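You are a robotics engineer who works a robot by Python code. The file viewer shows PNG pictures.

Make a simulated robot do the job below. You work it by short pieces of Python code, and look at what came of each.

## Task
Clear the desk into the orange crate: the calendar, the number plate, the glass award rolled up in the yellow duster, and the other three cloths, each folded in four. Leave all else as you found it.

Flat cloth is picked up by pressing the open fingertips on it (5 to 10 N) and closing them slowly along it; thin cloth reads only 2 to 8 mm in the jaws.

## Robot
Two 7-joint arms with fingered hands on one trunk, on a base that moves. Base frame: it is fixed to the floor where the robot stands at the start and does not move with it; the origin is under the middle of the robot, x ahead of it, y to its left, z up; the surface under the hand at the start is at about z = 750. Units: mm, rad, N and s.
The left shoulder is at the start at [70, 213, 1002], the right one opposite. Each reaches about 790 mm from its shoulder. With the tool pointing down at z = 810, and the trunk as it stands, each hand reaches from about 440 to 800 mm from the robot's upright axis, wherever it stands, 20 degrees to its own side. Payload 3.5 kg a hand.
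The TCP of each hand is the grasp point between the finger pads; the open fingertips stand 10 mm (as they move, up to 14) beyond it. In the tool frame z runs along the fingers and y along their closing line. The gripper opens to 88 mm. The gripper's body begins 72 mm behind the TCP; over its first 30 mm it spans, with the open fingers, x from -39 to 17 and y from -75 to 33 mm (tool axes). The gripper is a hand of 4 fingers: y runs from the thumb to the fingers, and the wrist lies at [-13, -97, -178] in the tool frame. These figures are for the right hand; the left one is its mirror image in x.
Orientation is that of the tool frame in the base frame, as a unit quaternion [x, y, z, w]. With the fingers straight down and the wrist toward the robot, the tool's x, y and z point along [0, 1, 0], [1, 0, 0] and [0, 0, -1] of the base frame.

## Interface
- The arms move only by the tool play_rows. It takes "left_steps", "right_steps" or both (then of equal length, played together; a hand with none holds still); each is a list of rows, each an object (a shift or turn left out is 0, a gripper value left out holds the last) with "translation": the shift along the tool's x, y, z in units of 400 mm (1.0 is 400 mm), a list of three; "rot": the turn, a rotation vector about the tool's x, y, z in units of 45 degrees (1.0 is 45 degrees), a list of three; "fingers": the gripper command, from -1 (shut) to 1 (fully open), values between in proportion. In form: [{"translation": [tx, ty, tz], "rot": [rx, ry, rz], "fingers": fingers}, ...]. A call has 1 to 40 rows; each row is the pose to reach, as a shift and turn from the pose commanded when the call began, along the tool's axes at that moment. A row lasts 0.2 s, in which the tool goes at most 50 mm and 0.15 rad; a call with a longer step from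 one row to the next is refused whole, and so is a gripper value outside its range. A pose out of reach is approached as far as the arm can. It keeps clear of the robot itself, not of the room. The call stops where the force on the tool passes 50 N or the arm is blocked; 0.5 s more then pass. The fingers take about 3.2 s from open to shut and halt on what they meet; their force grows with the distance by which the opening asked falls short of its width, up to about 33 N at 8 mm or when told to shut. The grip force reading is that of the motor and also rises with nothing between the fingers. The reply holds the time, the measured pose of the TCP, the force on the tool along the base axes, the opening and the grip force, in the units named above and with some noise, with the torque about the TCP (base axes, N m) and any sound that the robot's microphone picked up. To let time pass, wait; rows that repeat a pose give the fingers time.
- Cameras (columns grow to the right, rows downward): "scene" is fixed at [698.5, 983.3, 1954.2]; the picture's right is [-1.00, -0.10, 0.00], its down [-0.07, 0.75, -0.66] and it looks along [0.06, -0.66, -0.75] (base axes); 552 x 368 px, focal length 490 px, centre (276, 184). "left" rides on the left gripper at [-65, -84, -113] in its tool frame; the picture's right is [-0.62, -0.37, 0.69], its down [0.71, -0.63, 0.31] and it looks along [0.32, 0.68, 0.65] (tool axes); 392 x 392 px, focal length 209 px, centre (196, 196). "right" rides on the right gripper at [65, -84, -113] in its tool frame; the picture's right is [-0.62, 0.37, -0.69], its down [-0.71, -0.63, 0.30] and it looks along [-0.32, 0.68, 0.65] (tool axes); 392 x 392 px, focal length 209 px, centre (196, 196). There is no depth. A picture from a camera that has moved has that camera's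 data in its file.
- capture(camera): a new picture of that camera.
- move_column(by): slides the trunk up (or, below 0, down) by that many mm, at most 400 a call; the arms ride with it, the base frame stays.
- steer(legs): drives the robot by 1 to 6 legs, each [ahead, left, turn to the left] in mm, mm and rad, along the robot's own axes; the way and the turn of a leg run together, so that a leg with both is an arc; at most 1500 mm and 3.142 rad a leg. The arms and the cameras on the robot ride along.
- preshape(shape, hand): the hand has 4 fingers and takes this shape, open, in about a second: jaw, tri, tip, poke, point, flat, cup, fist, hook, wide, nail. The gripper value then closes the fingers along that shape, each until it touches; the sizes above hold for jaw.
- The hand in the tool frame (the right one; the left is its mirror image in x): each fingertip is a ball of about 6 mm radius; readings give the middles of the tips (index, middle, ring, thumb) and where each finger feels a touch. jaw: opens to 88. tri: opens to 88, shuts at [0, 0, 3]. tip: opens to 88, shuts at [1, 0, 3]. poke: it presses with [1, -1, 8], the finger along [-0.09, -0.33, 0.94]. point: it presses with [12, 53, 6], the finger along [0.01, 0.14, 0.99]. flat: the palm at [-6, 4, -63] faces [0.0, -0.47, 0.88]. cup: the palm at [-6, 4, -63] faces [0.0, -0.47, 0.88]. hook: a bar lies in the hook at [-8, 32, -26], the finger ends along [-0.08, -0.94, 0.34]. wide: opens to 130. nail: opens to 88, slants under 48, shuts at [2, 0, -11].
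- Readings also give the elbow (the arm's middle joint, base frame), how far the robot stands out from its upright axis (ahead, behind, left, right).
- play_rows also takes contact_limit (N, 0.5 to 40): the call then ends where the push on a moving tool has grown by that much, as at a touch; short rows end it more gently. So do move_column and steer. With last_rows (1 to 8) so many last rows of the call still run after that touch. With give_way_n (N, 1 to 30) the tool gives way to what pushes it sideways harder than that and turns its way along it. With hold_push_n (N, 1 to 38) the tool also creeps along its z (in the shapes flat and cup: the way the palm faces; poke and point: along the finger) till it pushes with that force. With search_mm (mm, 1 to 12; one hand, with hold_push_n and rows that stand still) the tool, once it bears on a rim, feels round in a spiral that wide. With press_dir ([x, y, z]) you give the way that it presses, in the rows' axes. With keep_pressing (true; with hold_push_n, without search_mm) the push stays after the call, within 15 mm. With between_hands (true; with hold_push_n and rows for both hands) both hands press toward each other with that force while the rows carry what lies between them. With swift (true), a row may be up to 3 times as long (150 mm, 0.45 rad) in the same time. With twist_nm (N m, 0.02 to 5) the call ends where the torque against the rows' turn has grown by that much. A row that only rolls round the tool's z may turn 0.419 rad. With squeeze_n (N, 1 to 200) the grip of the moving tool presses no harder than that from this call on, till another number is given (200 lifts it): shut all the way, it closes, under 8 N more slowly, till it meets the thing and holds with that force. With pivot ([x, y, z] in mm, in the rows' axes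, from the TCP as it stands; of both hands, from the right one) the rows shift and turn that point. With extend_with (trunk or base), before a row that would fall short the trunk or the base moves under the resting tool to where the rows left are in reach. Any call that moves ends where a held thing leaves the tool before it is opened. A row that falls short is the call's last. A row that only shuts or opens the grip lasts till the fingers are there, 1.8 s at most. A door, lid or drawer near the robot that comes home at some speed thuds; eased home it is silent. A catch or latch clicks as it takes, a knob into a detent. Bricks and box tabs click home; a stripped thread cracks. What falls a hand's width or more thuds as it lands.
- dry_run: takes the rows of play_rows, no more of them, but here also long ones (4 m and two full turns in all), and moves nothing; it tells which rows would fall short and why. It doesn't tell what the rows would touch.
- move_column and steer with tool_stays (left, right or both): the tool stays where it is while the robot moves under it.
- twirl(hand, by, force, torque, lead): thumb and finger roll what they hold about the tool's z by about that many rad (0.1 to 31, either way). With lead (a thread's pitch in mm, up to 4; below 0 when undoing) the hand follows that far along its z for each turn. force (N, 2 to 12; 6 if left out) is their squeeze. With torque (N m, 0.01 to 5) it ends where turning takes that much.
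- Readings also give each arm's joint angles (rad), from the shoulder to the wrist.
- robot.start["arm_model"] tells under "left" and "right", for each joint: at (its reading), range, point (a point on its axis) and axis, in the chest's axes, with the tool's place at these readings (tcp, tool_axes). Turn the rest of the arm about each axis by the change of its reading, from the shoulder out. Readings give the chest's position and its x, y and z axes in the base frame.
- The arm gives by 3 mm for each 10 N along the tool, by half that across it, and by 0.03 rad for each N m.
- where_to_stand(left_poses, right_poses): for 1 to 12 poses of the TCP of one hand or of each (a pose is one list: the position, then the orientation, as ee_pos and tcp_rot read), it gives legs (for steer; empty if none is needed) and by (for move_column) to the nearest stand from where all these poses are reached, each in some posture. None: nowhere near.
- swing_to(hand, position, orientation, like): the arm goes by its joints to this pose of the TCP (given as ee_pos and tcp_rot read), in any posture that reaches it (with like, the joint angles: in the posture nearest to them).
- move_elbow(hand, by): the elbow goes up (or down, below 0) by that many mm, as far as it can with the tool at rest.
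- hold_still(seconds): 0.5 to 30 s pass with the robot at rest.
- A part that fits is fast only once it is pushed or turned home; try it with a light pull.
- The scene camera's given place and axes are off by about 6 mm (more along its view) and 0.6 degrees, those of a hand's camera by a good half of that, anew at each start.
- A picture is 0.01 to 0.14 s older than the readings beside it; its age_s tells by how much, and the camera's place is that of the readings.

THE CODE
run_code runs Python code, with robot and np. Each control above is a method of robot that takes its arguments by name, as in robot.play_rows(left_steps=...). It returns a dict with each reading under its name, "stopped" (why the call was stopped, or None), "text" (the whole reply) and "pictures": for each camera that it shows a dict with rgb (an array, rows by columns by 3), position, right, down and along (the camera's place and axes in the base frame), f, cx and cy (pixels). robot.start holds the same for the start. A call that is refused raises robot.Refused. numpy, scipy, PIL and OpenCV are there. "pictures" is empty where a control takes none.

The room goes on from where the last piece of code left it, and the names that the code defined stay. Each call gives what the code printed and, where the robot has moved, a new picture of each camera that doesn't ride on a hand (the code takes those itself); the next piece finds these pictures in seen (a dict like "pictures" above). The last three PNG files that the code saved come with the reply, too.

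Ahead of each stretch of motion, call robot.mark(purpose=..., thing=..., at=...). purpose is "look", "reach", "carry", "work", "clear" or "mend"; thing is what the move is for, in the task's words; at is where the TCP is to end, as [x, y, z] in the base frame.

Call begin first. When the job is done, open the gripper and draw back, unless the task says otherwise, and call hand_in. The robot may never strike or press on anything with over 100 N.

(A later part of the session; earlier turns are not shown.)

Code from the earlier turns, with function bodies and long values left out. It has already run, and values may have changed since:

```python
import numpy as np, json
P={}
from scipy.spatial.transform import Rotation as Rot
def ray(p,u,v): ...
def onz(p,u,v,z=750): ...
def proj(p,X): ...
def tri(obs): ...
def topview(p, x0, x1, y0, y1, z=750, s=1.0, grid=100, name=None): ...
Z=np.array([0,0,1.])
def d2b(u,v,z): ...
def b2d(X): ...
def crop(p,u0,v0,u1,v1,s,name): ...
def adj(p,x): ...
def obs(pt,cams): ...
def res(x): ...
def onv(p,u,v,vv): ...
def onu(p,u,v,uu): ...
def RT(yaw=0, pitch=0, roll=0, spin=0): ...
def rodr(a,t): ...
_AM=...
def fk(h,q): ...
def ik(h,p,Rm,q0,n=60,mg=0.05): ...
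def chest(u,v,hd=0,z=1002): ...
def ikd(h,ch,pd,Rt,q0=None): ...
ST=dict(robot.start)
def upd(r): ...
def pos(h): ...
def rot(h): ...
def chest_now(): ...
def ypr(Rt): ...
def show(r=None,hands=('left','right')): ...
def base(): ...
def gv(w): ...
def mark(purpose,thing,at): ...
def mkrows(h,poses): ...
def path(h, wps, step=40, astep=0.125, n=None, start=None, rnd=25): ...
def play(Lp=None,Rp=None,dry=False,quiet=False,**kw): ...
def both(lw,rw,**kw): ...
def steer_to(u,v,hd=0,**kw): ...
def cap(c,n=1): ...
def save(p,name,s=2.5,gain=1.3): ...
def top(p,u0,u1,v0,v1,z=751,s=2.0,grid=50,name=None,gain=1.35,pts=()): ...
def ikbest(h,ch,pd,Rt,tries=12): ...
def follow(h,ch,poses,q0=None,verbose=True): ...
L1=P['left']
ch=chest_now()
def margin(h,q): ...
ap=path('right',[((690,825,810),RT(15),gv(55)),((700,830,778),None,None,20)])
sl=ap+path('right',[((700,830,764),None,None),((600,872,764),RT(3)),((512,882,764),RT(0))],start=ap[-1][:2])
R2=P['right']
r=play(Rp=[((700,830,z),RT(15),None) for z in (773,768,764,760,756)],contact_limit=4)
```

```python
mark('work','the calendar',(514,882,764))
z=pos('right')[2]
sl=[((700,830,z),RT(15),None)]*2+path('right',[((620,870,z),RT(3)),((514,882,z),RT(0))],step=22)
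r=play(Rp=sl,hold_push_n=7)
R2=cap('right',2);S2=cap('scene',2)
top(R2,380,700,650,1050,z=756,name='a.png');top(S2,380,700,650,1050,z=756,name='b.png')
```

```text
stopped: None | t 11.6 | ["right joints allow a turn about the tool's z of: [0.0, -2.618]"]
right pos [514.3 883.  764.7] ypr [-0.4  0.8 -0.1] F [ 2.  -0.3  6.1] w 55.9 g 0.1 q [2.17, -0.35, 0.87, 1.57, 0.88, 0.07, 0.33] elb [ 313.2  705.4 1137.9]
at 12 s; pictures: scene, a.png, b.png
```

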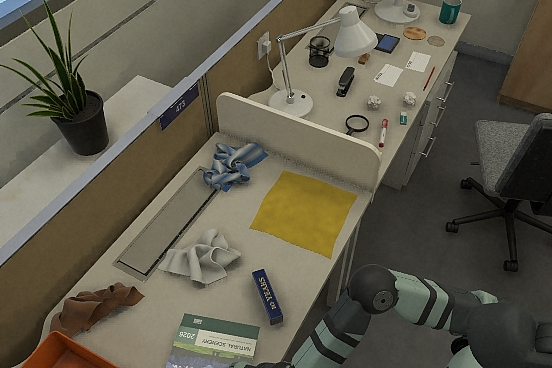

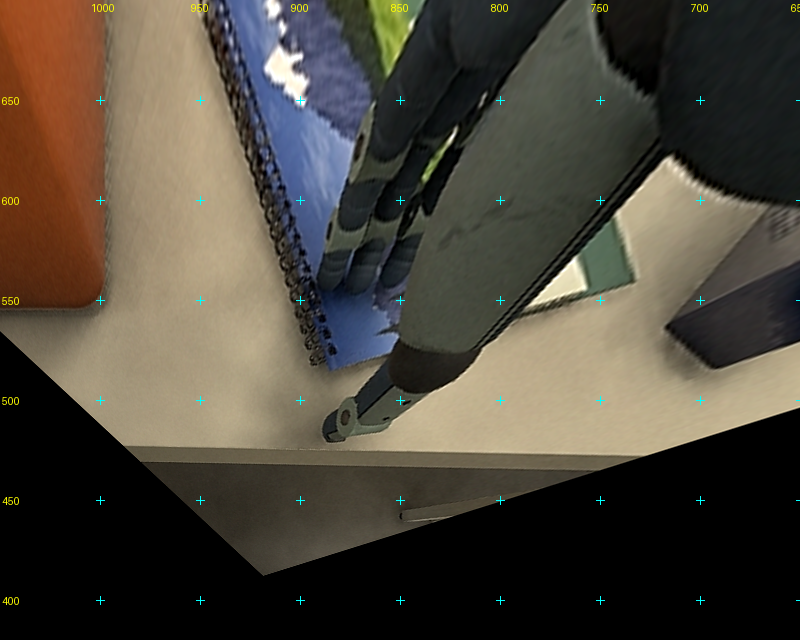

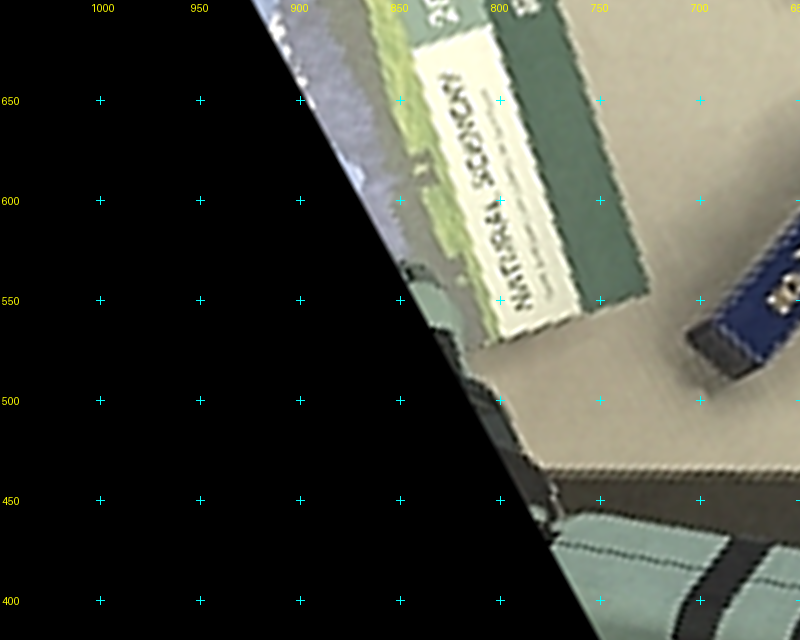

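```python
L2=cap('left',2)
top(S2,480,830,680,1000,z=754,name='a.png');top(L2,480,830,680,1000,z=754,name='b.png')
ap=path('right',[((520,880,790),None,gv(88),25),((690,835,795),RT(14,-6)),((703,829,772),None,None,20)])
play(Rp=ap+[((703,829,760),RT(14,-6),None)],dry=True)
```

```text
dry 10 right hand would fall short: row 10 (row 10: joint 2 at its end (1 is at the shoulder); short by 12.0 mm and 0.0 rad; the last pose is in reach with the trunk moved by -50.0 mm; with extend_with the robot looks for a place from which the rows are in reach)
right fingertips at the last pose, as now bent (base frame): [[1004.0, 488.0, 747.0], [1000.0, 475.0, 748.0], [999.0, 461.0, 751.0], [934.0, 494.0, 757.0]]
at 12 s; pictures: scene, a.png, b.png
```

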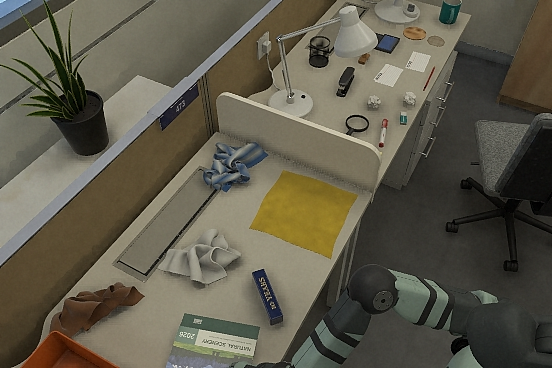

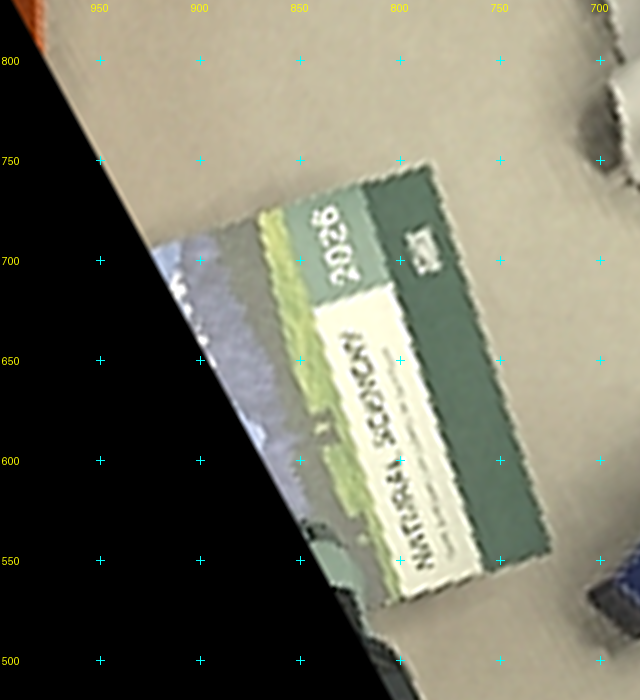

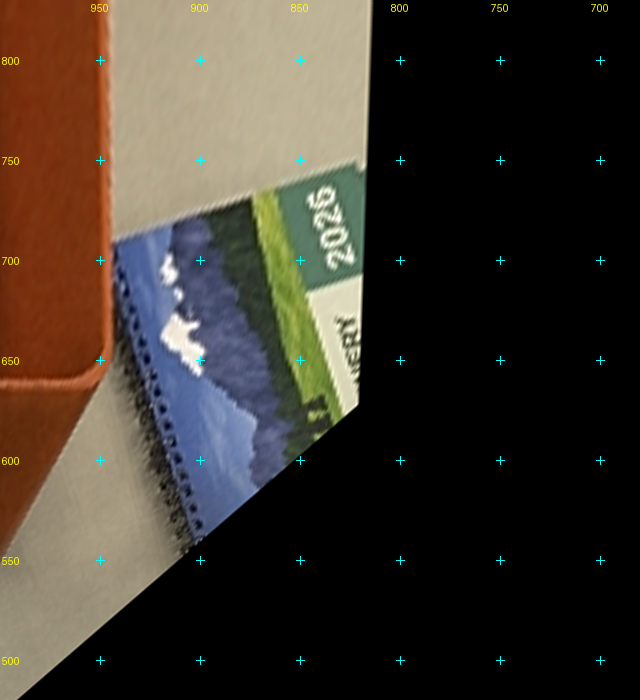

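```python
def tcp_for(tip,Rt,off):
    return np.array(tip,float)-b2d(Rt.apply(off))
for yaw,pit in [(14,-4),(22,-5),(30,-5),(22,-3)]:
    Rt=RT(yaw,pit);t=tcp_for((750,838,756),Rt,(-2,49.5,2.7))
    ap=path('right',[((520,880,790),None,gv(88),25),(t+[-8,4,32],Rt),(t+[0,0,10],None,None,20)])
    print(yaw,pit,t);play(Rp=ap+[(t,Rt,None)],dry=True)
```

```text
14 -4 [701.8 828.  762.1]
dry 10 every row is in reach
right fingertips at the last pose, as now bent (base frame): [[1002.0, 488.0, 750.0], [998.0, 474.0, 751.0], [997.0, 460.0, 754.0], [933.0, 494.0, 758.0]]
22 -5 [703.7 821.5 763. ]
dry 10 every row is in reach
right fingertips at the last pose, as now bent (base frame): [[1001.0, 486.0, 750.0], [999.0, 472.0, 751.0], [1000.0, 458.0, 754.0], [932.0, 482.0, 759.0]]
30 -5 [706.5 815.2 763. ]
dry 10 right hand would fall short: row 9, 10 (row 9: the arm is stretched; short by 6.0 mm and 0.0 rad; the last pose is in reach with the trunk moved by -50.0 mm; with extend_with the robot looks for a place from which the rows are in reach)
right fingertips at the last pose, as now bent (base frame): [[1000.0, 484.0, 750.0], [1000.0, 470.0, 751.0], [1003.0, 456.0, 754.0], [932.0, 470.0, 759.0]]
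22 -3 [703.5 821.4 761.3]
dry 10 every row is in reach
right fingertips at the last pose, as now bent (base frame): [[1001.0, 486.0, 750.0], [999.0, 472.0, 751.0], [1000.0, 458.0, 754.0], [931.0, 482.0, 756.0]]
at 12 s; pictures: scene
```

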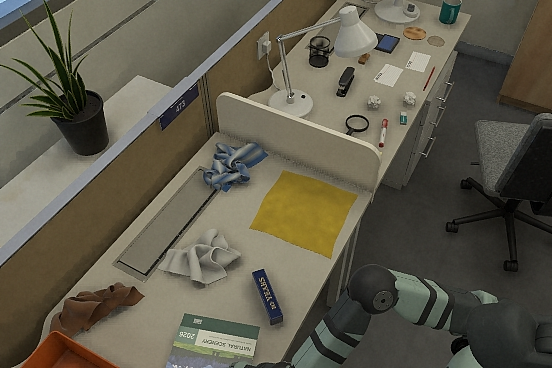

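```python
import re
OFF={'left':np.zeros(3),'right':np.zeros(3)}
def sync(h):
    # commanded minus measured position, from a dry run that stands still
    t=robot.dry_run(**{h+'_steps':[{'translation':[0,0,0]}]})['text']
    m=re.search(h+r' fingertips at the last pose[^:]*: (\[\[.*?\]\])',t)
    tips=np.array(json.loads(m.group(1)));me=np.array(ST[h+'_ee_pos'])+rot(h).apply(np.array(ST[h+'_fingertips']))
    o=(tips-me).mean(0);return o
def mkrows(h,poses):
    p0=np.array(ST[h+'_ee_pos'])+OFF[h];r0=rot(h);rows=[]
    for p,Rt,g in poses:
        row={'translation':(r0.inv().apply(d2b(*p)-p0)/400).tolist(),'rot':((r0.inv()*Rt).as_rotvec()/(np.pi/4)).tolist()}
        if g is not None: row['fingers']=float(g)
        rows.append(row)
    return rows
_play=play
def play(Lp=None,Rp=None,dry=False,quiet=False,**kw):
    for h,x in (('left',Lp),('right',Rp)):
        if x:
            o=sync(h);OFF[h]=o if np.linalg.norm(o)>1.2 else np.zeros(3)
            if np.linalg.norm(o)>2.5: print(h,'cmd off',b2d(o))
    n=max(len(Lp or []),len(Rp or []))
    if n>40 and not dry:
        if Lp: Lp=list(Lp)+[Lp[-1]]*(n-len(Lp))
        if Rp: Rp=list(Rp)+[Rp[-1]]*(n-len(Rp))
        k=int(np.ceil(n/np.ceil(n/40)))
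        r=play(Lp and Lp[:k],Rp and Rp[:k],quiet=True,**kw)
        if r['stopped']: show(r);return r
        return play(Lp and Lp[k:],Rp and Rp[k:],quiet=quiet,**kw)
    return _play(Lp,Rp,dry=dry,quiet=quiet,**kw)
Rt=RT(18,-5);t=tcp_for((750,838,756),Rt,(-2,49.5,2.7))
ap=path('right',[((520,880,790),None,gv(88),25),(t+[-8,4,32],Rt),(t+[0,0,8],None,None,20)])
mark('mend','the calendar',t)
r=play(Rp=ap)
R2=cap('right')
r=play(Rp=[(t+[0,0,z],Rt,None) for z in (4,0,-3,-6)],contact_limit=3)
print(ST.get('right_touch'))
save(cap('right'),'right.png')
```

```text
right cmd off [-2.5 -0.5 -2.9]
stopped: None | t 14.1 | ["right joints allow a turn about the tool's z of: [0.175, 0.0]"]
right pos [705.5 826.4 767.5] ypr [18.1 -5.7  0.4] F [0.1 0.1 0.1] w 86.9 g 0.2 q [1.58, -0.37, 0.05, 0.18, 0.07, -0.85, -0.04] elb [353.6 692.2 979.1]
right cmd off [-2.4 -1.6  0.9]
stopped: stopped in row 4 (right hand): the force on the tool changed by as much as was asked; the commanded pose now lies on the row's line, as far along as the tool got | t 15.5 | ["right joints allow a turn about the tool's z of: [0.0, -0.175]", "stopped in row 4 (right hand): the force on the tool changed by as much as was asked; the commanded pose now lies on the row's line, as far along as the tool got"]
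right pos [706.4 826.4 760.4] ypr [18.  -5.   0.1] F [-0.2  0.4  0.6] w 86.9 g 0.0 q [1.65, -0.37, 0.06, 0.31, 0.06, -0.77, -0.03] elb [355.1 691.6 989.9]
[None, [-7.1, 52.4, 9.6], None, None]
at 16 s; pictures: scene, right.png
```

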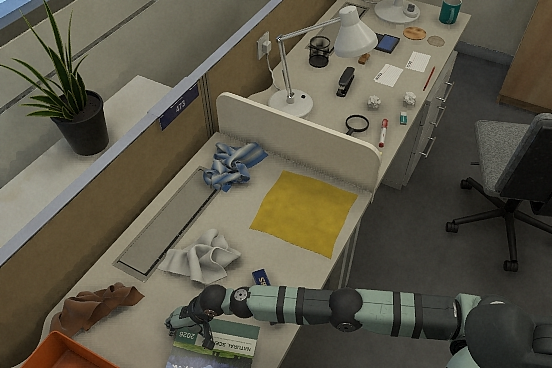

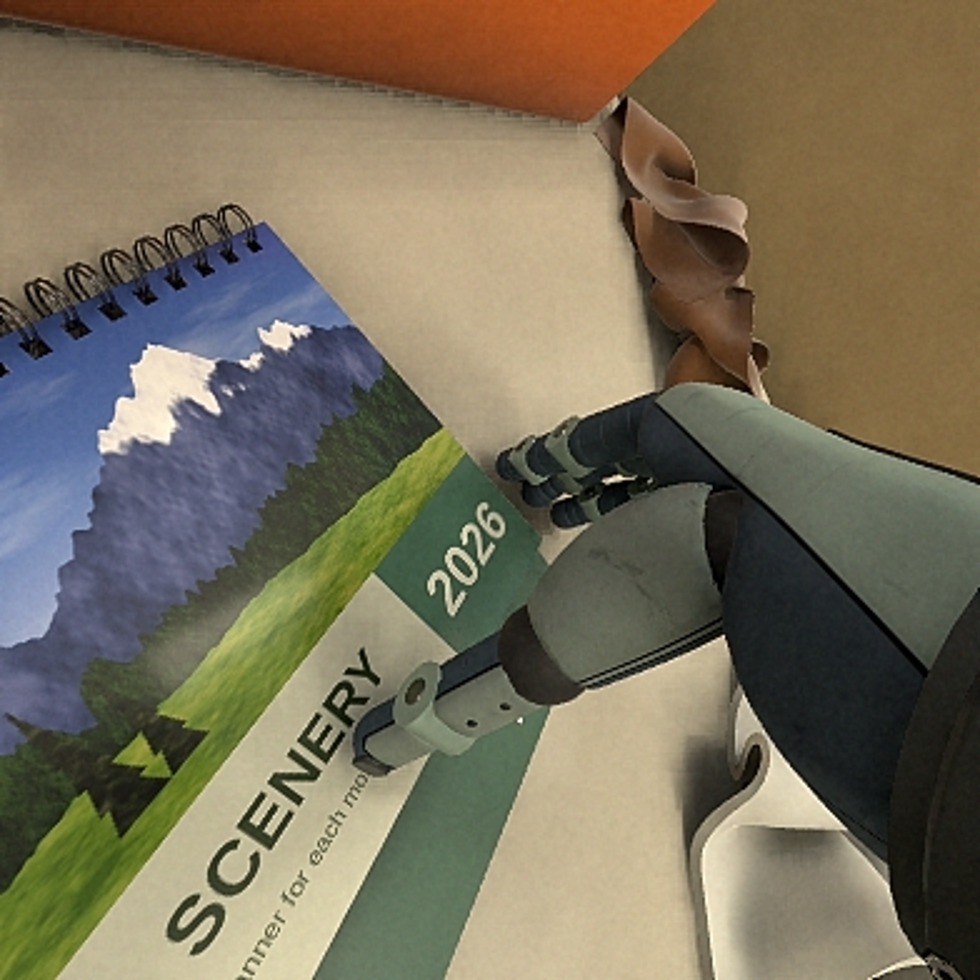

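```python
R3=cap('right',2)
a=b2d(onz(R3,264/2.5,223/2.5,753));b=b2d(onz(R3,541/2.5,540/2.5,753));print(a,b,np.degrees(np.arctan2(b[0]-a[0],a[1]-b[1])))
print([b2d(np.array(ST['right_ee_pos'])+rot('right').apply(x)) for x in ST['right_fingertips']])
top(R3,560,830,700,1000,z=753,s=3,name='a.png')
def simpush(c,ang,hp,mu=0.5,rho=70):
    c=np.array(c,float);out=[]
    for (p,yaw) in hp:
        for it in range(30):
            moved=False
            for off in ((49.3,5.1),(49.6,-9.8),(50.5,-22.6)):
                cy,sy=np.cos(yaw),np.sin(yaw);f=p+np.array([cy*off[0]-sy*off[1],sy*off[0]+cy*off[1]])
                n=np.array([np.cos(ang),np.sin(ang)]);tv=np.array([-n[1],n[0]]);r=f-c;pen=106-r@n
                if pen>1e-3:
                    r=r-6*n;perp=np.array([-r[1],r[0]]);M=np.eye(2)+np.outer(perp,perp)/rho**2
                    d=(p-last)/np.linalg.norm(p-last);F=np.linalg.solve(M,d)
                    fn=-F@n;ft=np.clip(F@tv,-mu*abs(fn),mu*abs(fn));F=-n*abs(fn)+tv*ft
                    F*=0.5*pen/(-(M@F)@n);c+=F;ang+=perp@F/rho**2;moved=True
            if not moved: break
        last=p;out.append((c.copy(),ang))
    return out
c0=(a+b)[:2]/2-100*np.array([np.cos(np.radians(16.5)),np.sin(np.radians(16.5))]);print('pages centre',c0)
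c0=c0+10*np.array([np.sin(np.radians(16.5)),-np.cos(np.radians(16.5))])
for mu in (0.35,0.9):
  for dv,yaw1 in ((0,0),(-20,0),(15,0)):
    s=np.linspace(0,1,200);p0=pos('right')[:2]
    hp=[(p0+np.array([-148,dv])*x,np.radians(18+(yaw1-18)*min(1,1.5*x))) for x in s]
    o=simpush(c0,np.radians(16.5),hp,mu)
    cor=[c+Rot.from_euler('z',an).apply([-100,-92,0])[:2] for c,an in o]
    dm=min(np.linalg.norm(x-[537,716]) for x in cor)
    print(mu,dv,o[-1][0],round(np.degrees(o[-1][1])),'corner',cor[-1],'dist award',round(dm))
```

```text
[710.2 944.2 753. ] [751.6 819.8 753. ] 18.407711869022975
[array([750.4, 846.4, 753. ]), array([756.1, 832.8, 753.1]), array([762.4, 819.9, 756.7]), array([658.7, 810.6, 763.7])]
pages centre [635.  853.6]
0.35 0 [502.8 865.4] -2 corner [399.9 776.6] dist award 14
0.35 -20 [507.7 864.7] -7 corner [396.8 786.2] dist award 14
0.35 15 [501.  865.3] 2 corner [403.8 770.4] dist award 14
0.9 0 [502.8 877.1] -1 corner [400.7 787.4] dist award 14
0.9 -20 [508.  866.8] -7 corner [397.1 788.2] dist award 14
0.9 15 [498.4 883.9] 4 corner [404.6 785.6] dist award 14
at 16 s; pictures: a.png
```

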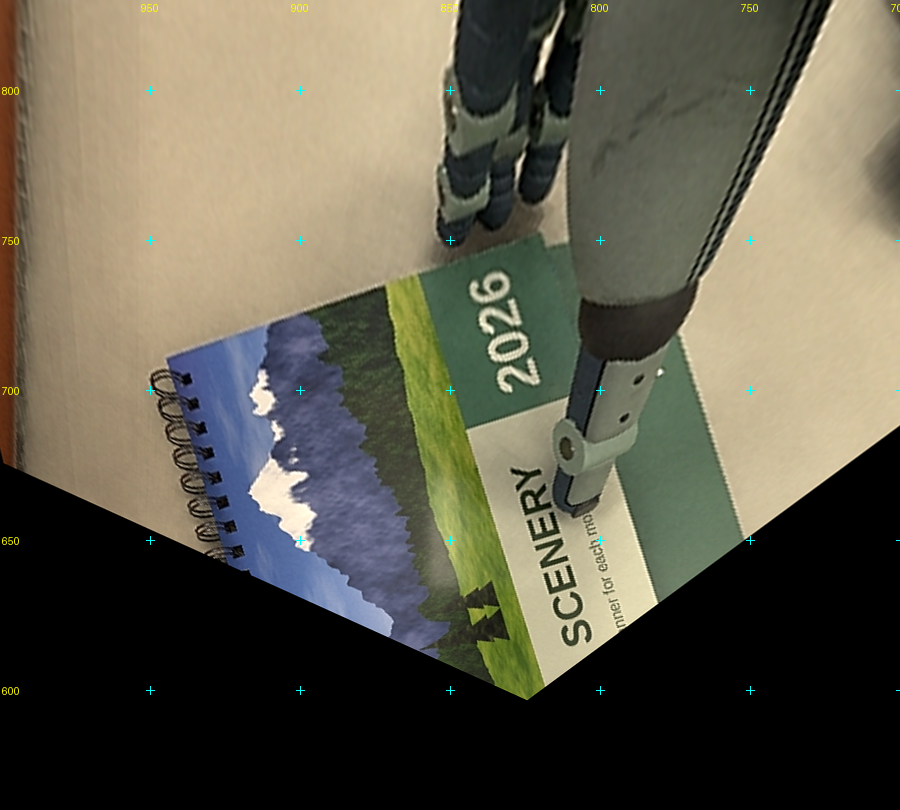

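```python
p0=pos('right')
mark('work','the calendar',p0+[-148,0,0])
sl=path('right',[(p0+[-99,0,0],RT(0,-5)),(p0+[-148,0,0],None)],step=13)
r=play(Rp=sl,hold_push_n=2)
R3=cap('right',2);S2=cap('scene',2)
top(R3,380,700,650,1050,z=753,name='a.png');top(S2,380,700,650,1050,z=756,name='b.png')
```

```text
right cmd off [-3.6 -1.7  0.9]
stopped: None | t 18.6 | ["right joints allow a turn about the tool's z of: [0.0, -1.92]"]
right pos [559.4 826.9 761.4] ypr [ 0.  -4.5 -0.3] F [1.3 0.9 2.7] w 88.1 g 0.1 q [2.25, -0.33, 0.55, 1.53, 0.51, -0.13, 0.29] elb [ 308.4  693.6 1151.1]
at 19 s; pictures: scene, a.png, b.png
```

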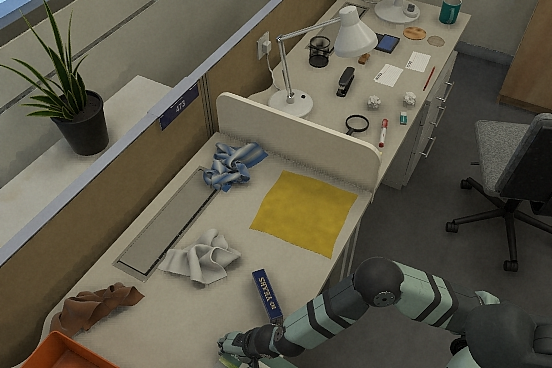

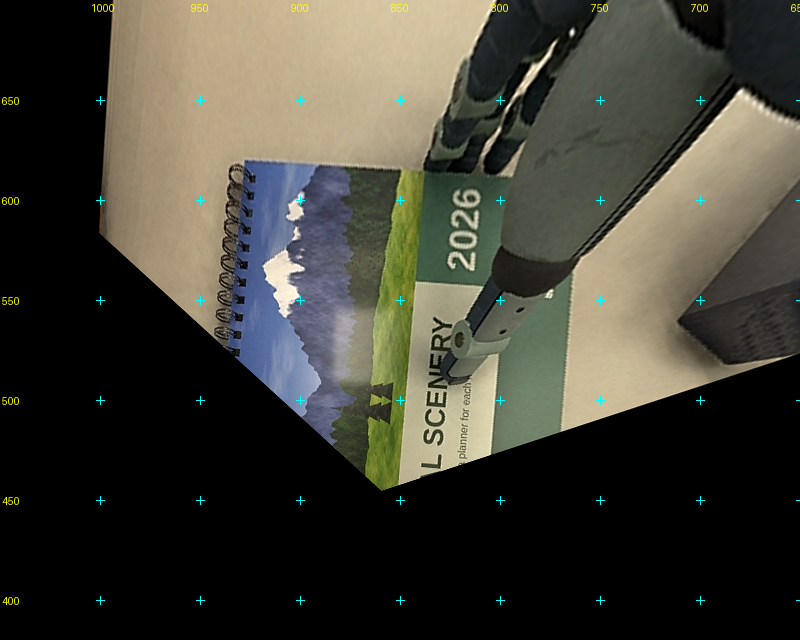

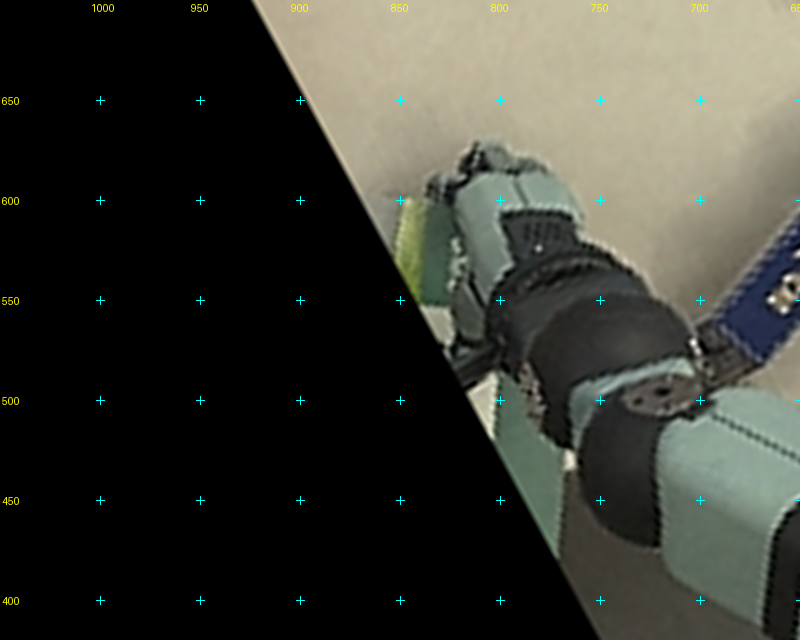

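```python
mark('clear','the calendar',pos('right')+[0,0,130])
r=upd(robot.move_column(by=130));show(r);base()
ch=chest_now()
Rg=RT(-8,88,0,180);pg=np.array([345,872,750.])
s=ikbest('left',ch,pg,Rg,40)
q0=np.array(ST['left_joint angles'])
s.sort(key=lambda x:np.abs(x[1]-q0).sum())
for a,q in s[:10]:
    pts=np.array([b2d(ch[1]@fk('left',q0+(q-q0)*t)[0]+ch[0]) for t in np.linspace(0,1,6)])
    qe,w=follow('left',ch,[(pg+[k*10,-k*1.4,0],Rg,None) for k in range(12)],q,False)
    print(round(a,2),np.round(q,1).tolist(),b2d(ch[1]@fk('left',q)[2][3]+ch[0]).round().tolist(),round(w,1),round(margin('left',qe),2),pts[1:-1].round().tolist())
```

```text
stopped: None | t 20.7 | []
left pos [ 452.4 1160.1 1072.4] ypr [-1.7 -0.3  0.3] F [-0.2 -0.1 -0.3] w 87.6 g 0.0 q [2.67, -0.22, -1.1, 2.11, -1.03, -0.21, -0.28] elb [ 230.9  973.6 1385. ]
right pos [560.3 827.4 889.2] ypr [-0.1 -4.7 -0.3] F [0.1 0.2 0. ] w 87.2 g 0.0 q [2.24, -0.33, 0.55, 1.52, 0.51, -0.13, 0.28] elb [ 309.3  694.3 1279.1]
chest [  15.6  807.  1128.2] hd -1.6 [324.9, 738.2, -0.431] [-691.0, 149.0]
0.05 [1.4, -0.4, 0.0, 2.2, -1.1, 1.8, 2.1] [351.0, 907.0, 1043.0] 0.1 0.44 [[512.0, 1070.0, 984.0], [524.0, 977.0, 900.0], [495.0, 906.0, 834.0], [435.0, 872.0, 785.0]]
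0.06 [-0.1, 0.4, 1.8, 2.1, -1.4, 0.7, -0.2] [63.0, 1105.0, 846.0] 0.2 0.39 [[382.0, 944.0, 845.0], [233.0, 745.0, 822.0], [227.0, 649.0, 907.0], [330.0, 697.0, 888.0]]
0.06 [-0.1, 0.4, 1.8, 2.1, -1.4, 0.7, -0.2] [62.0, 1104.0, 846.0] 0.2 0.39 [[382.0, 944.0, 845.0], [233.0, 745.0, 822.0], [227.0, 648.0, 907.0], [330.0, 697.0, 889.0]]
0.07 [-0.1, 0.4, 1.8, 2.1, -1.4, 0.7, -0.2] [60.0, 1104.0, 846.0] 0.2 0.4 [[381.0, 944.0, 844.0], [230.0, 744.0, 822.0], [225.0, 647.0, 908.0], [329.0, 696.0, 890.0]]
0.08 [-0.1, 0.4, 1.8, 2.1, -1.4, 0.7, -0.2] [57.0, 1103.0, 846.0] 0.3 0.4 [[380.0, 943.0, 843.0], [227.0, 743.0, 822.0], [223.0, 645.0, 910.0], [329.0, 694.0, 891.0]]
0.13 [-0.2, 0.4, 1.9, 2.2, -1.3, 0.7, -0.2] [46.0, 1101.0, 847.0] 0.2 0.43 [[375.0, 941.0, 839.0], [217.0, 738.0, 822.0], [214.0, 638.0, 917.0], [327.0, 689.0, 897.0]]
0.13 [-0.2, 0.4, 1.9, 2.2, -1.3, 0.7, -0.2] [46.0, 1101.0, 847.0] 0.2 0.43 [[375.0, 941.0, 839.0], [217.0, 738.0, 822.0], [214.0, 638.0, 917.0], [327.0, 689.0, 898.0]]
0.23 [1.3, -0.0, 0.3, 2.2, -0.5, 1.8, 2.3] [369.0, 986.0, 1036.0] 0.0 0.52 [[504.0, 1086.0, 961.0], [507.0, 1006.0, 859.0], [472.0, 935.0, 788.0], [413.0, 889.0, 754.0]]
0.21 [-0.6, 0.1, 2.4, 2.2, -0.8, 0.5, -0.4] [-60.0, 1036.0, 873.0] 0.2 0.08 [[328.0, 921.0, 804.0], [98.0, 694.0, 839.0], [124.0, 580.0, 1023.0], [329.0, 642.0, 990.0]]
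0.12 [0.7, 0.4, 1.4, 2.2, 1.2, 1.9, 2.9] [269.0, 1113.0, 913.0] 0.3 0.05 [[471.0, 1102.0, 864.0], [407.0, 1008.0, 714.0], [338.0, 906.0, 667.0], [319.0, 848.0, 698.0]]
at 21 s; pictures: scene
```

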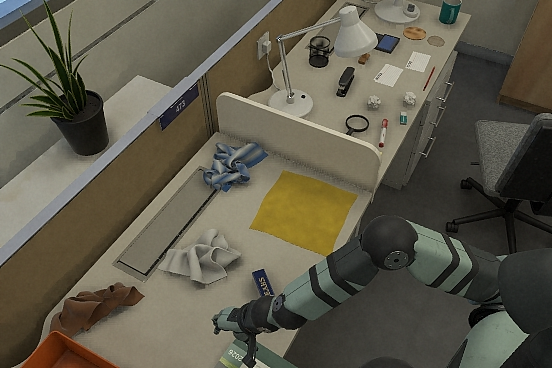

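```python
qt=s[7][1]
def Rq(h,q): return Rot.from_matrix(chest_now()[1]@fk(h,q)[1])
pg=np.array([362,872,752.])
wp=[]
for t,p in [(0.2,(440,1110,1010)),(0.4,(415,1050,935)),(0.6,(385,985,860)),(0.8,(360,920,790))]:
    wp.append((p,Rq('left',q0+(qt-q0)*t),gv(50)))
wp.append((pg,Rg))
Lp=path('left',wp,astep=0.13)
Rp=path('right',[((560,590,910),RT(0))])
follow('left',ch,Lp)
play(Lp,Rp,dry=True)
```

```text
worst 23.6 [-0.05, 0.4, 1.76, 2.13, -1.42, 0.74, -0.2] elbow [  82.9 1105.5  845.1]
right cmd off [-1.9 -1.3  1.5]
dry 26 left hand would fall short: row 9, 10, 11, 12, 13, 14, 15, 16, 17, 18, 19, 20, 21, 22, 23, 24, 25, 26 (row 9: joint 4 at its end (1 is at the shoulder); short by 7.0 mm and 0.035 rad; another posture of the arm reaches the last pose; with extend_with the robot looks for a place from which the rows are in reach)
left fingertips at the last pose, as now bent (base frame): [[678.0, 665.0, 702.0], [672.0, 653.0, 701.0], [662.0, 642.0, 701.0], [678.0, 660.0, 801.0]]
right fingertips at the last pose, as now bent (base frame): [[793.0, 310.0, 906.0], [790.0, 296.0, 906.0], [785.0, 283.0, 909.0], [700.0, 344.0, 908.0]]
at 21 s; pictures: scene
```

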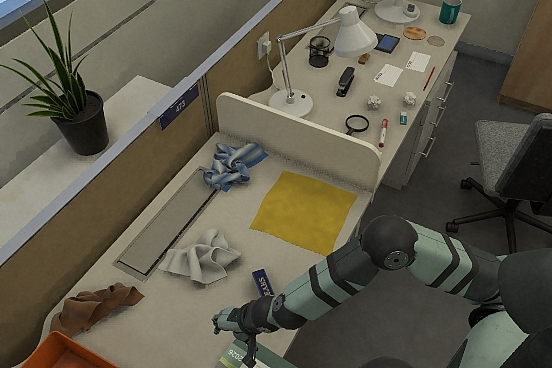

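```python
wp=[]
for t,p in [(0.2,(500,1085,975)),(0.4,(495,1005,890)),(0.6,(450,935,825)),(0.8,(378,888,790))]:
    wp.append((p,Rq('left',q0+(qt-q0)*t),gv(50)))
wp.append((pg,Rg))
Lp=path('left',wp,astep=0.13)
follow('left',ch,Lp)
play(Lp,Rp,dry=True)
play(Lp+path('left',[((452,860,752),None)],start=Lp[-1][:2]),Rp,dry=True)
```

```text
worst 0.3 [-0.05, 0.4, 1.76, 2.13, -1.42, 0.74, -0.2] elbow [  82.9 1105.4  845.1]
right cmd off [-1.9 -1.3  1.5]
dry 26 every row is in reach
left fingertips at the last pose, as now bent (base frame): [[678.0, 665.0, 702.0], [672.0, 653.0, 701.0], [662.0, 642.0, 701.0], [678.0, 660.0, 801.0]]
right fingertips at the last pose, as now bent (base frame): [[793.0, 310.0, 906.0], [790.0, 296.0, 906.0], [785.0, 283.0, 909.0], [700.0, 344.0, 908.0]]
right cmd off [-1.9 -1.3  1.5]
dry 30 every row is in reach
left fingertips at the last pose, as now bent (base frame): [[757.0, 619.0, 702.0], [750.0, 607.0, 701.0], [740.0, 596.0, 701.0], [756.0, 614.0, 801.0]]
right fingertips at the last pose, as now bent (base frame): [[793.0, 310.0, 906.0], [790.0, 296.0, 906.0], [785.0, 283.0, 909.0], [700.0, 344.0, 908.0]]
at 21 s; pictures: scene
```

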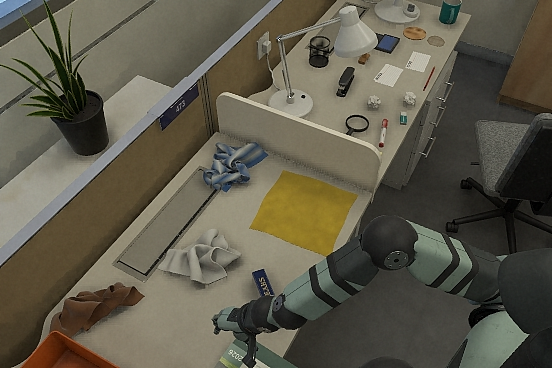

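```python
mark('reach','the calendar',pg)
r=play(Lp,Rp)
L3=cap('left',2);save(L3,'left.png');top(L3,330,700,680,1050,z=753,name='a.png',pts=[b2d(np.array(ST['left_ee_pos'])+rot('left').apply(x)) for x in ST['left_fingertips']])
print(ST['left_fingertips'])
```

```text
right cmd off [-1.9 -1.3  1.5]
stopped: None | t 27.2 | ["left joints allow a turn about the tool's z of: [1.047, -2.793]", "right joints allow a turn about the tool's z of: [1.92, -4.189]"]
left pos [364.  872.8 751.2] ypr [157.6 -88.2 -14.1] F [-0.3 -0.   0. ] w 48.9 g 0.1 q [-0.09, 0.39, 1.82, 2.13, -1.36, 0.72, -0.21] elb [  71.7 1103.6  845. ]
right pos [560.7 589.3 908.9] ypr [ 0.2 -0.2  0.4] F [0.2 0.2 0.2] w 87.2 g 0.1 q [2.39, 0.25, 0.23, 1.9, 0.25, 0.14, -0.19] elb [ 290.8  517.7 1319.2]
[[-5.1, 31.1, 3.2], [8.6, 30.9, 3.0], [23.5, 32.5, -0.9], [0.4, -30.3, 2.7]]
at 27 s; pictures: scene, left.png, a.png
```

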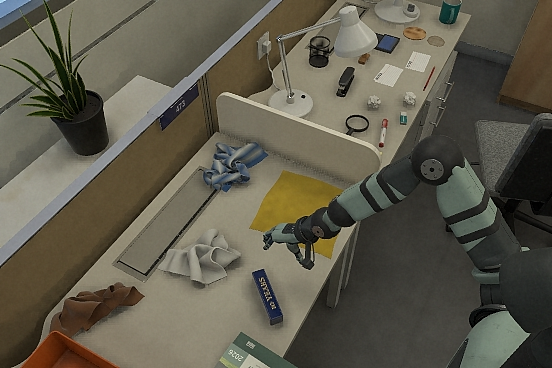

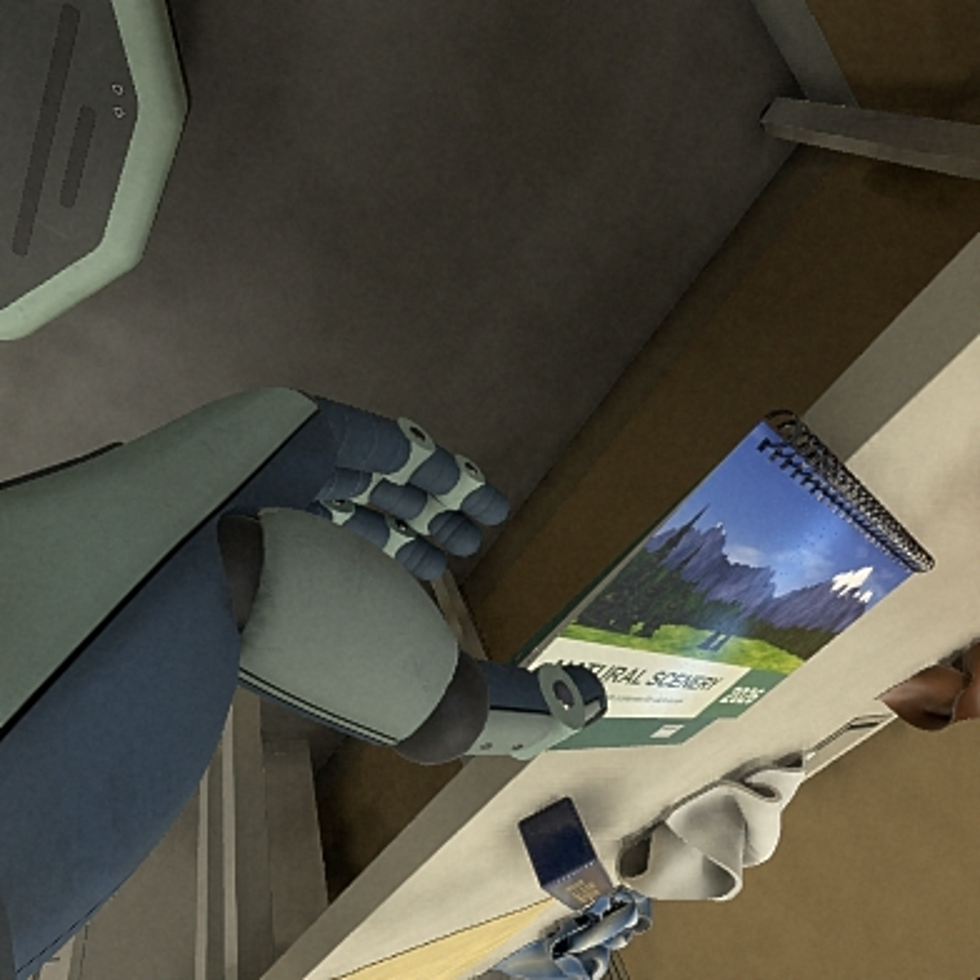

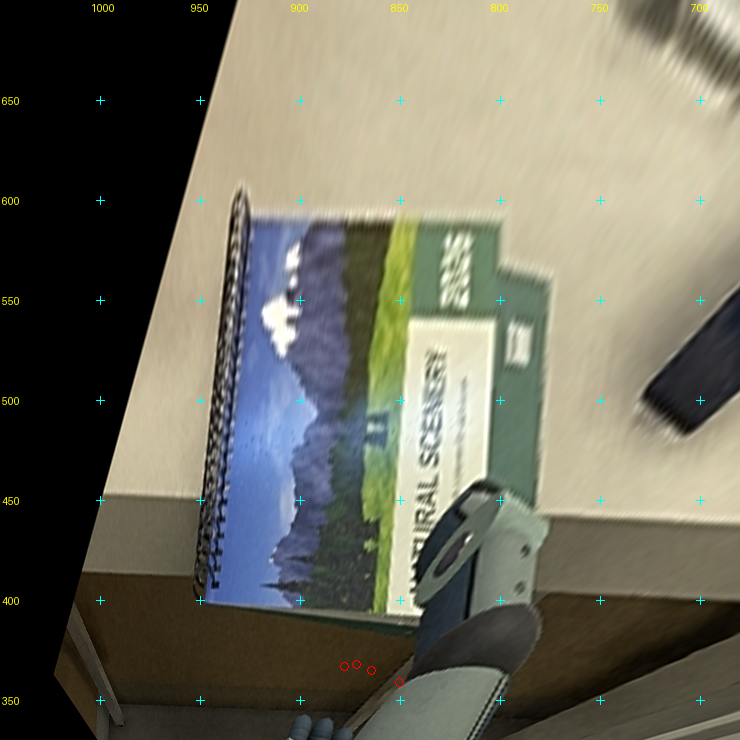

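```python
t=np.array([449,866,750.])
mark('reach','the calendar',t)
r=play(path('left',[(t,Rg,gv(36))],step=25))
r=play([(t,Rg,-1)]*2,squeeze_n=25)
print(ST['left_fingertips'],ST.get('left_touch'),ST['left_moment'])
L3=cap('left',2);save(L3,'left.png')
```

```text
stopped: None | t 28.6 | ["left joints allow a turn about the tool's z of: [1.047, -2.793]"]
left pos [449.  866.1 749.3] ypr [178.8 -87.8   6.3] F [-0.4  0.1  0. ] w 35.7 g 0.0 q [0.08, 0.37, 1.98, 1.97, -1.07, 0.91, 0.04] elb [ 123.2 1096.4  845.1]
stopped: None | t 29.5 | ["left joints allow a turn about the tool's z of: [1.047, -2.793]"]
left pos [449.3 866.1 748.9] ypr [167.8 -88.1  -3.8] F [-0.5 -0.1 -0.1] w 20.3 g 0.1 q [0.08, 0.38, 1.97, 1.98, -1.04, 0.91, 0.05] elb [ 123.8 1101.   847.1]
[[-4.9, 15.7, 2.5], [8.9, 15.8, 2.8], [22.2, 13.4, 0.1], [0.4, -14.8, 2.3]] None [0.0, -0.02, 0.04]
at 29 s; pictures: scene, left.png
```

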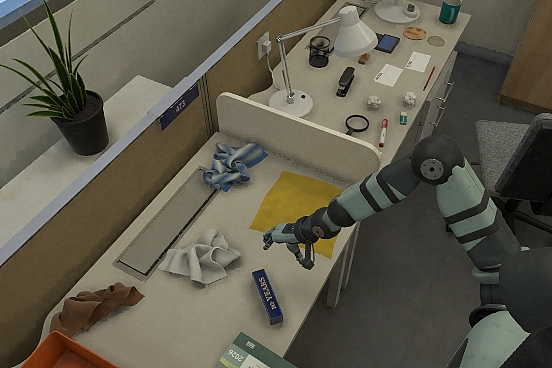

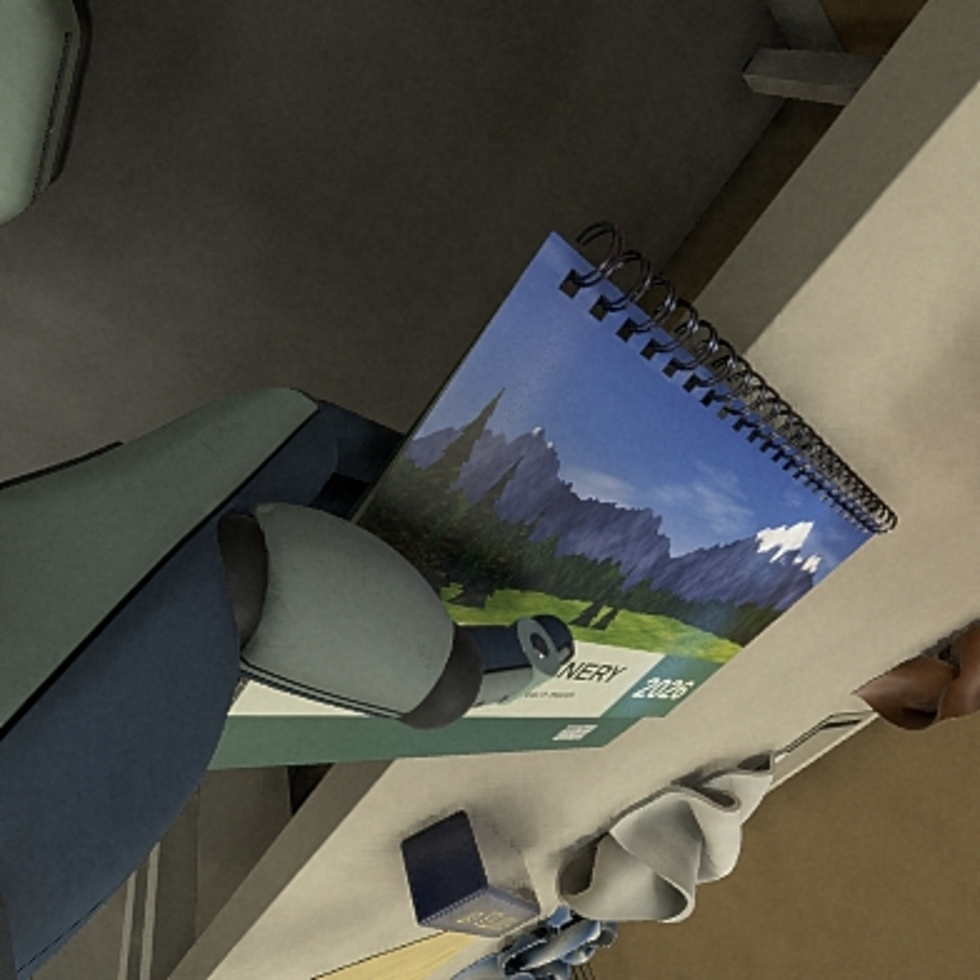

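```python
def grip(l=None,r=None,n=1,**kw):
    a={}
    if l is not None: a['left_steps']=[{'fingers':float(l)}]*n
    if r is not None: a['right_steps']=[{'fingers':float(r)}]*n
    x=upd(robot.play_rows(**a,**kw));hs=[h for h,g in (('left',l),('right',r)) if g is not None];show(x,hs)
    for h in hs: print(x[h+'_fingertips'],x.get(h+'_touch'),x[h+'_moment'])
    return x
r=grip(l=-1,n=2)
L3=cap('left',2);save(L3,'left.png')
```

```text
stopped: None | t 30.9 | ["left joints allow a turn about the tool's z of: [1.047, -2.793]"]
left pos [449.3 866.  748.9] ypr [167.8 -88.1  -3.8] F [-0.5 -0.2 -0.1] w 2.7 g 25.0 q [0.08, 0.38, 1.97, 1.98, -1.04, 0.91, 0.05] elb [ 123.8 1101.   847.1]
[[-2.7, 6.6, 2.3], [8.0, 7.9, 3.1], [23.4, 9.0, 0.1], [0.1, -5.1, 2.3]] [[-3.1, 3.3, 3.0], [7.5, 4.4, 3.0], [23.1, 5.2, 0.1], [-0.2, -1.1, 2.9]] [0.08, -0.02, 0.03]
at 31 s; pictures: scene, left.png
```

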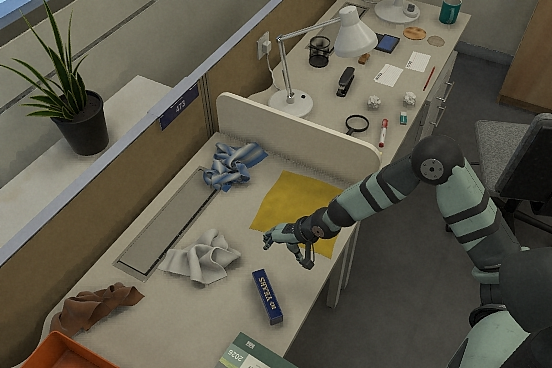

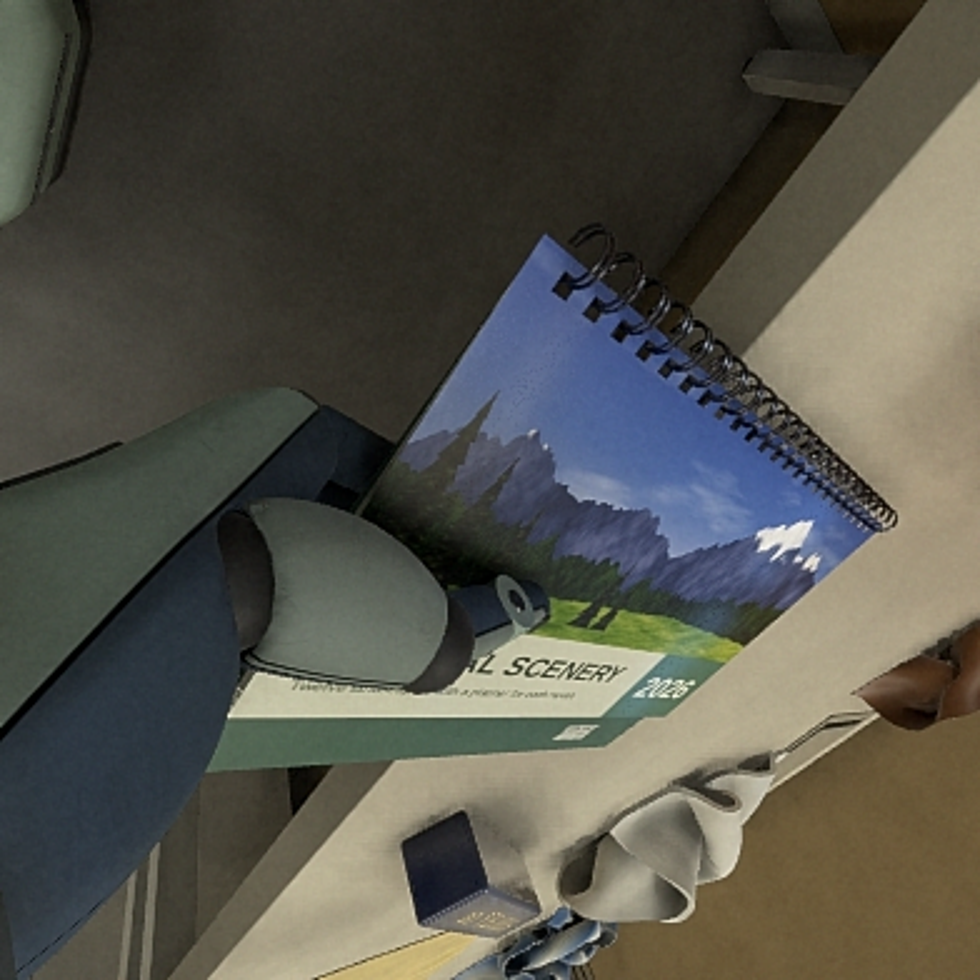

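```python
t=np.array([505,935,925.])
mark('carry','the calendar',t)
Lp=path('left',[((452,866,775),None,None,12),((470,880,860),RT(-8,92,0,180),None,25),(t,None,None,25)])
r=play(Lp)
print(ST['left_fingertips'],ST.get('left_touch'),ST['left_moment'])
L3=cap('left',2);save(L3,'left.png');R3=cap('right');save(R3,'right.png')
```

```text
stopped: None | t 36.6 | ["left joints allow a turn about the tool's z of: [0.0, 0.0]"]
left pos [504.7 935.9 925.5] ypr [-14. -88. 174.] F [-0.2 -0.2 -2.2] w 2.0 g 25.1 q [0.7, 0.75, 1.78, 2.39, -1.12, 1.45, 0.23] elb [ 248.7 1193.   951. ]
[[-5.9, 6.3, 3.2], [8.7, 5.9, 2.8], [22.9, 5.9, -1.1], [-0.9, -6.2, 2.4]] [[-6.5, 3.2, 2.7], [9.0, 1.2, 3.0], [22.0, 1.2, -1.6], [-0.9, -1.7, 0.5]] [0.02, 0.03, 0.05]
at 37 s; pictures: scene, left.png, right.png
```

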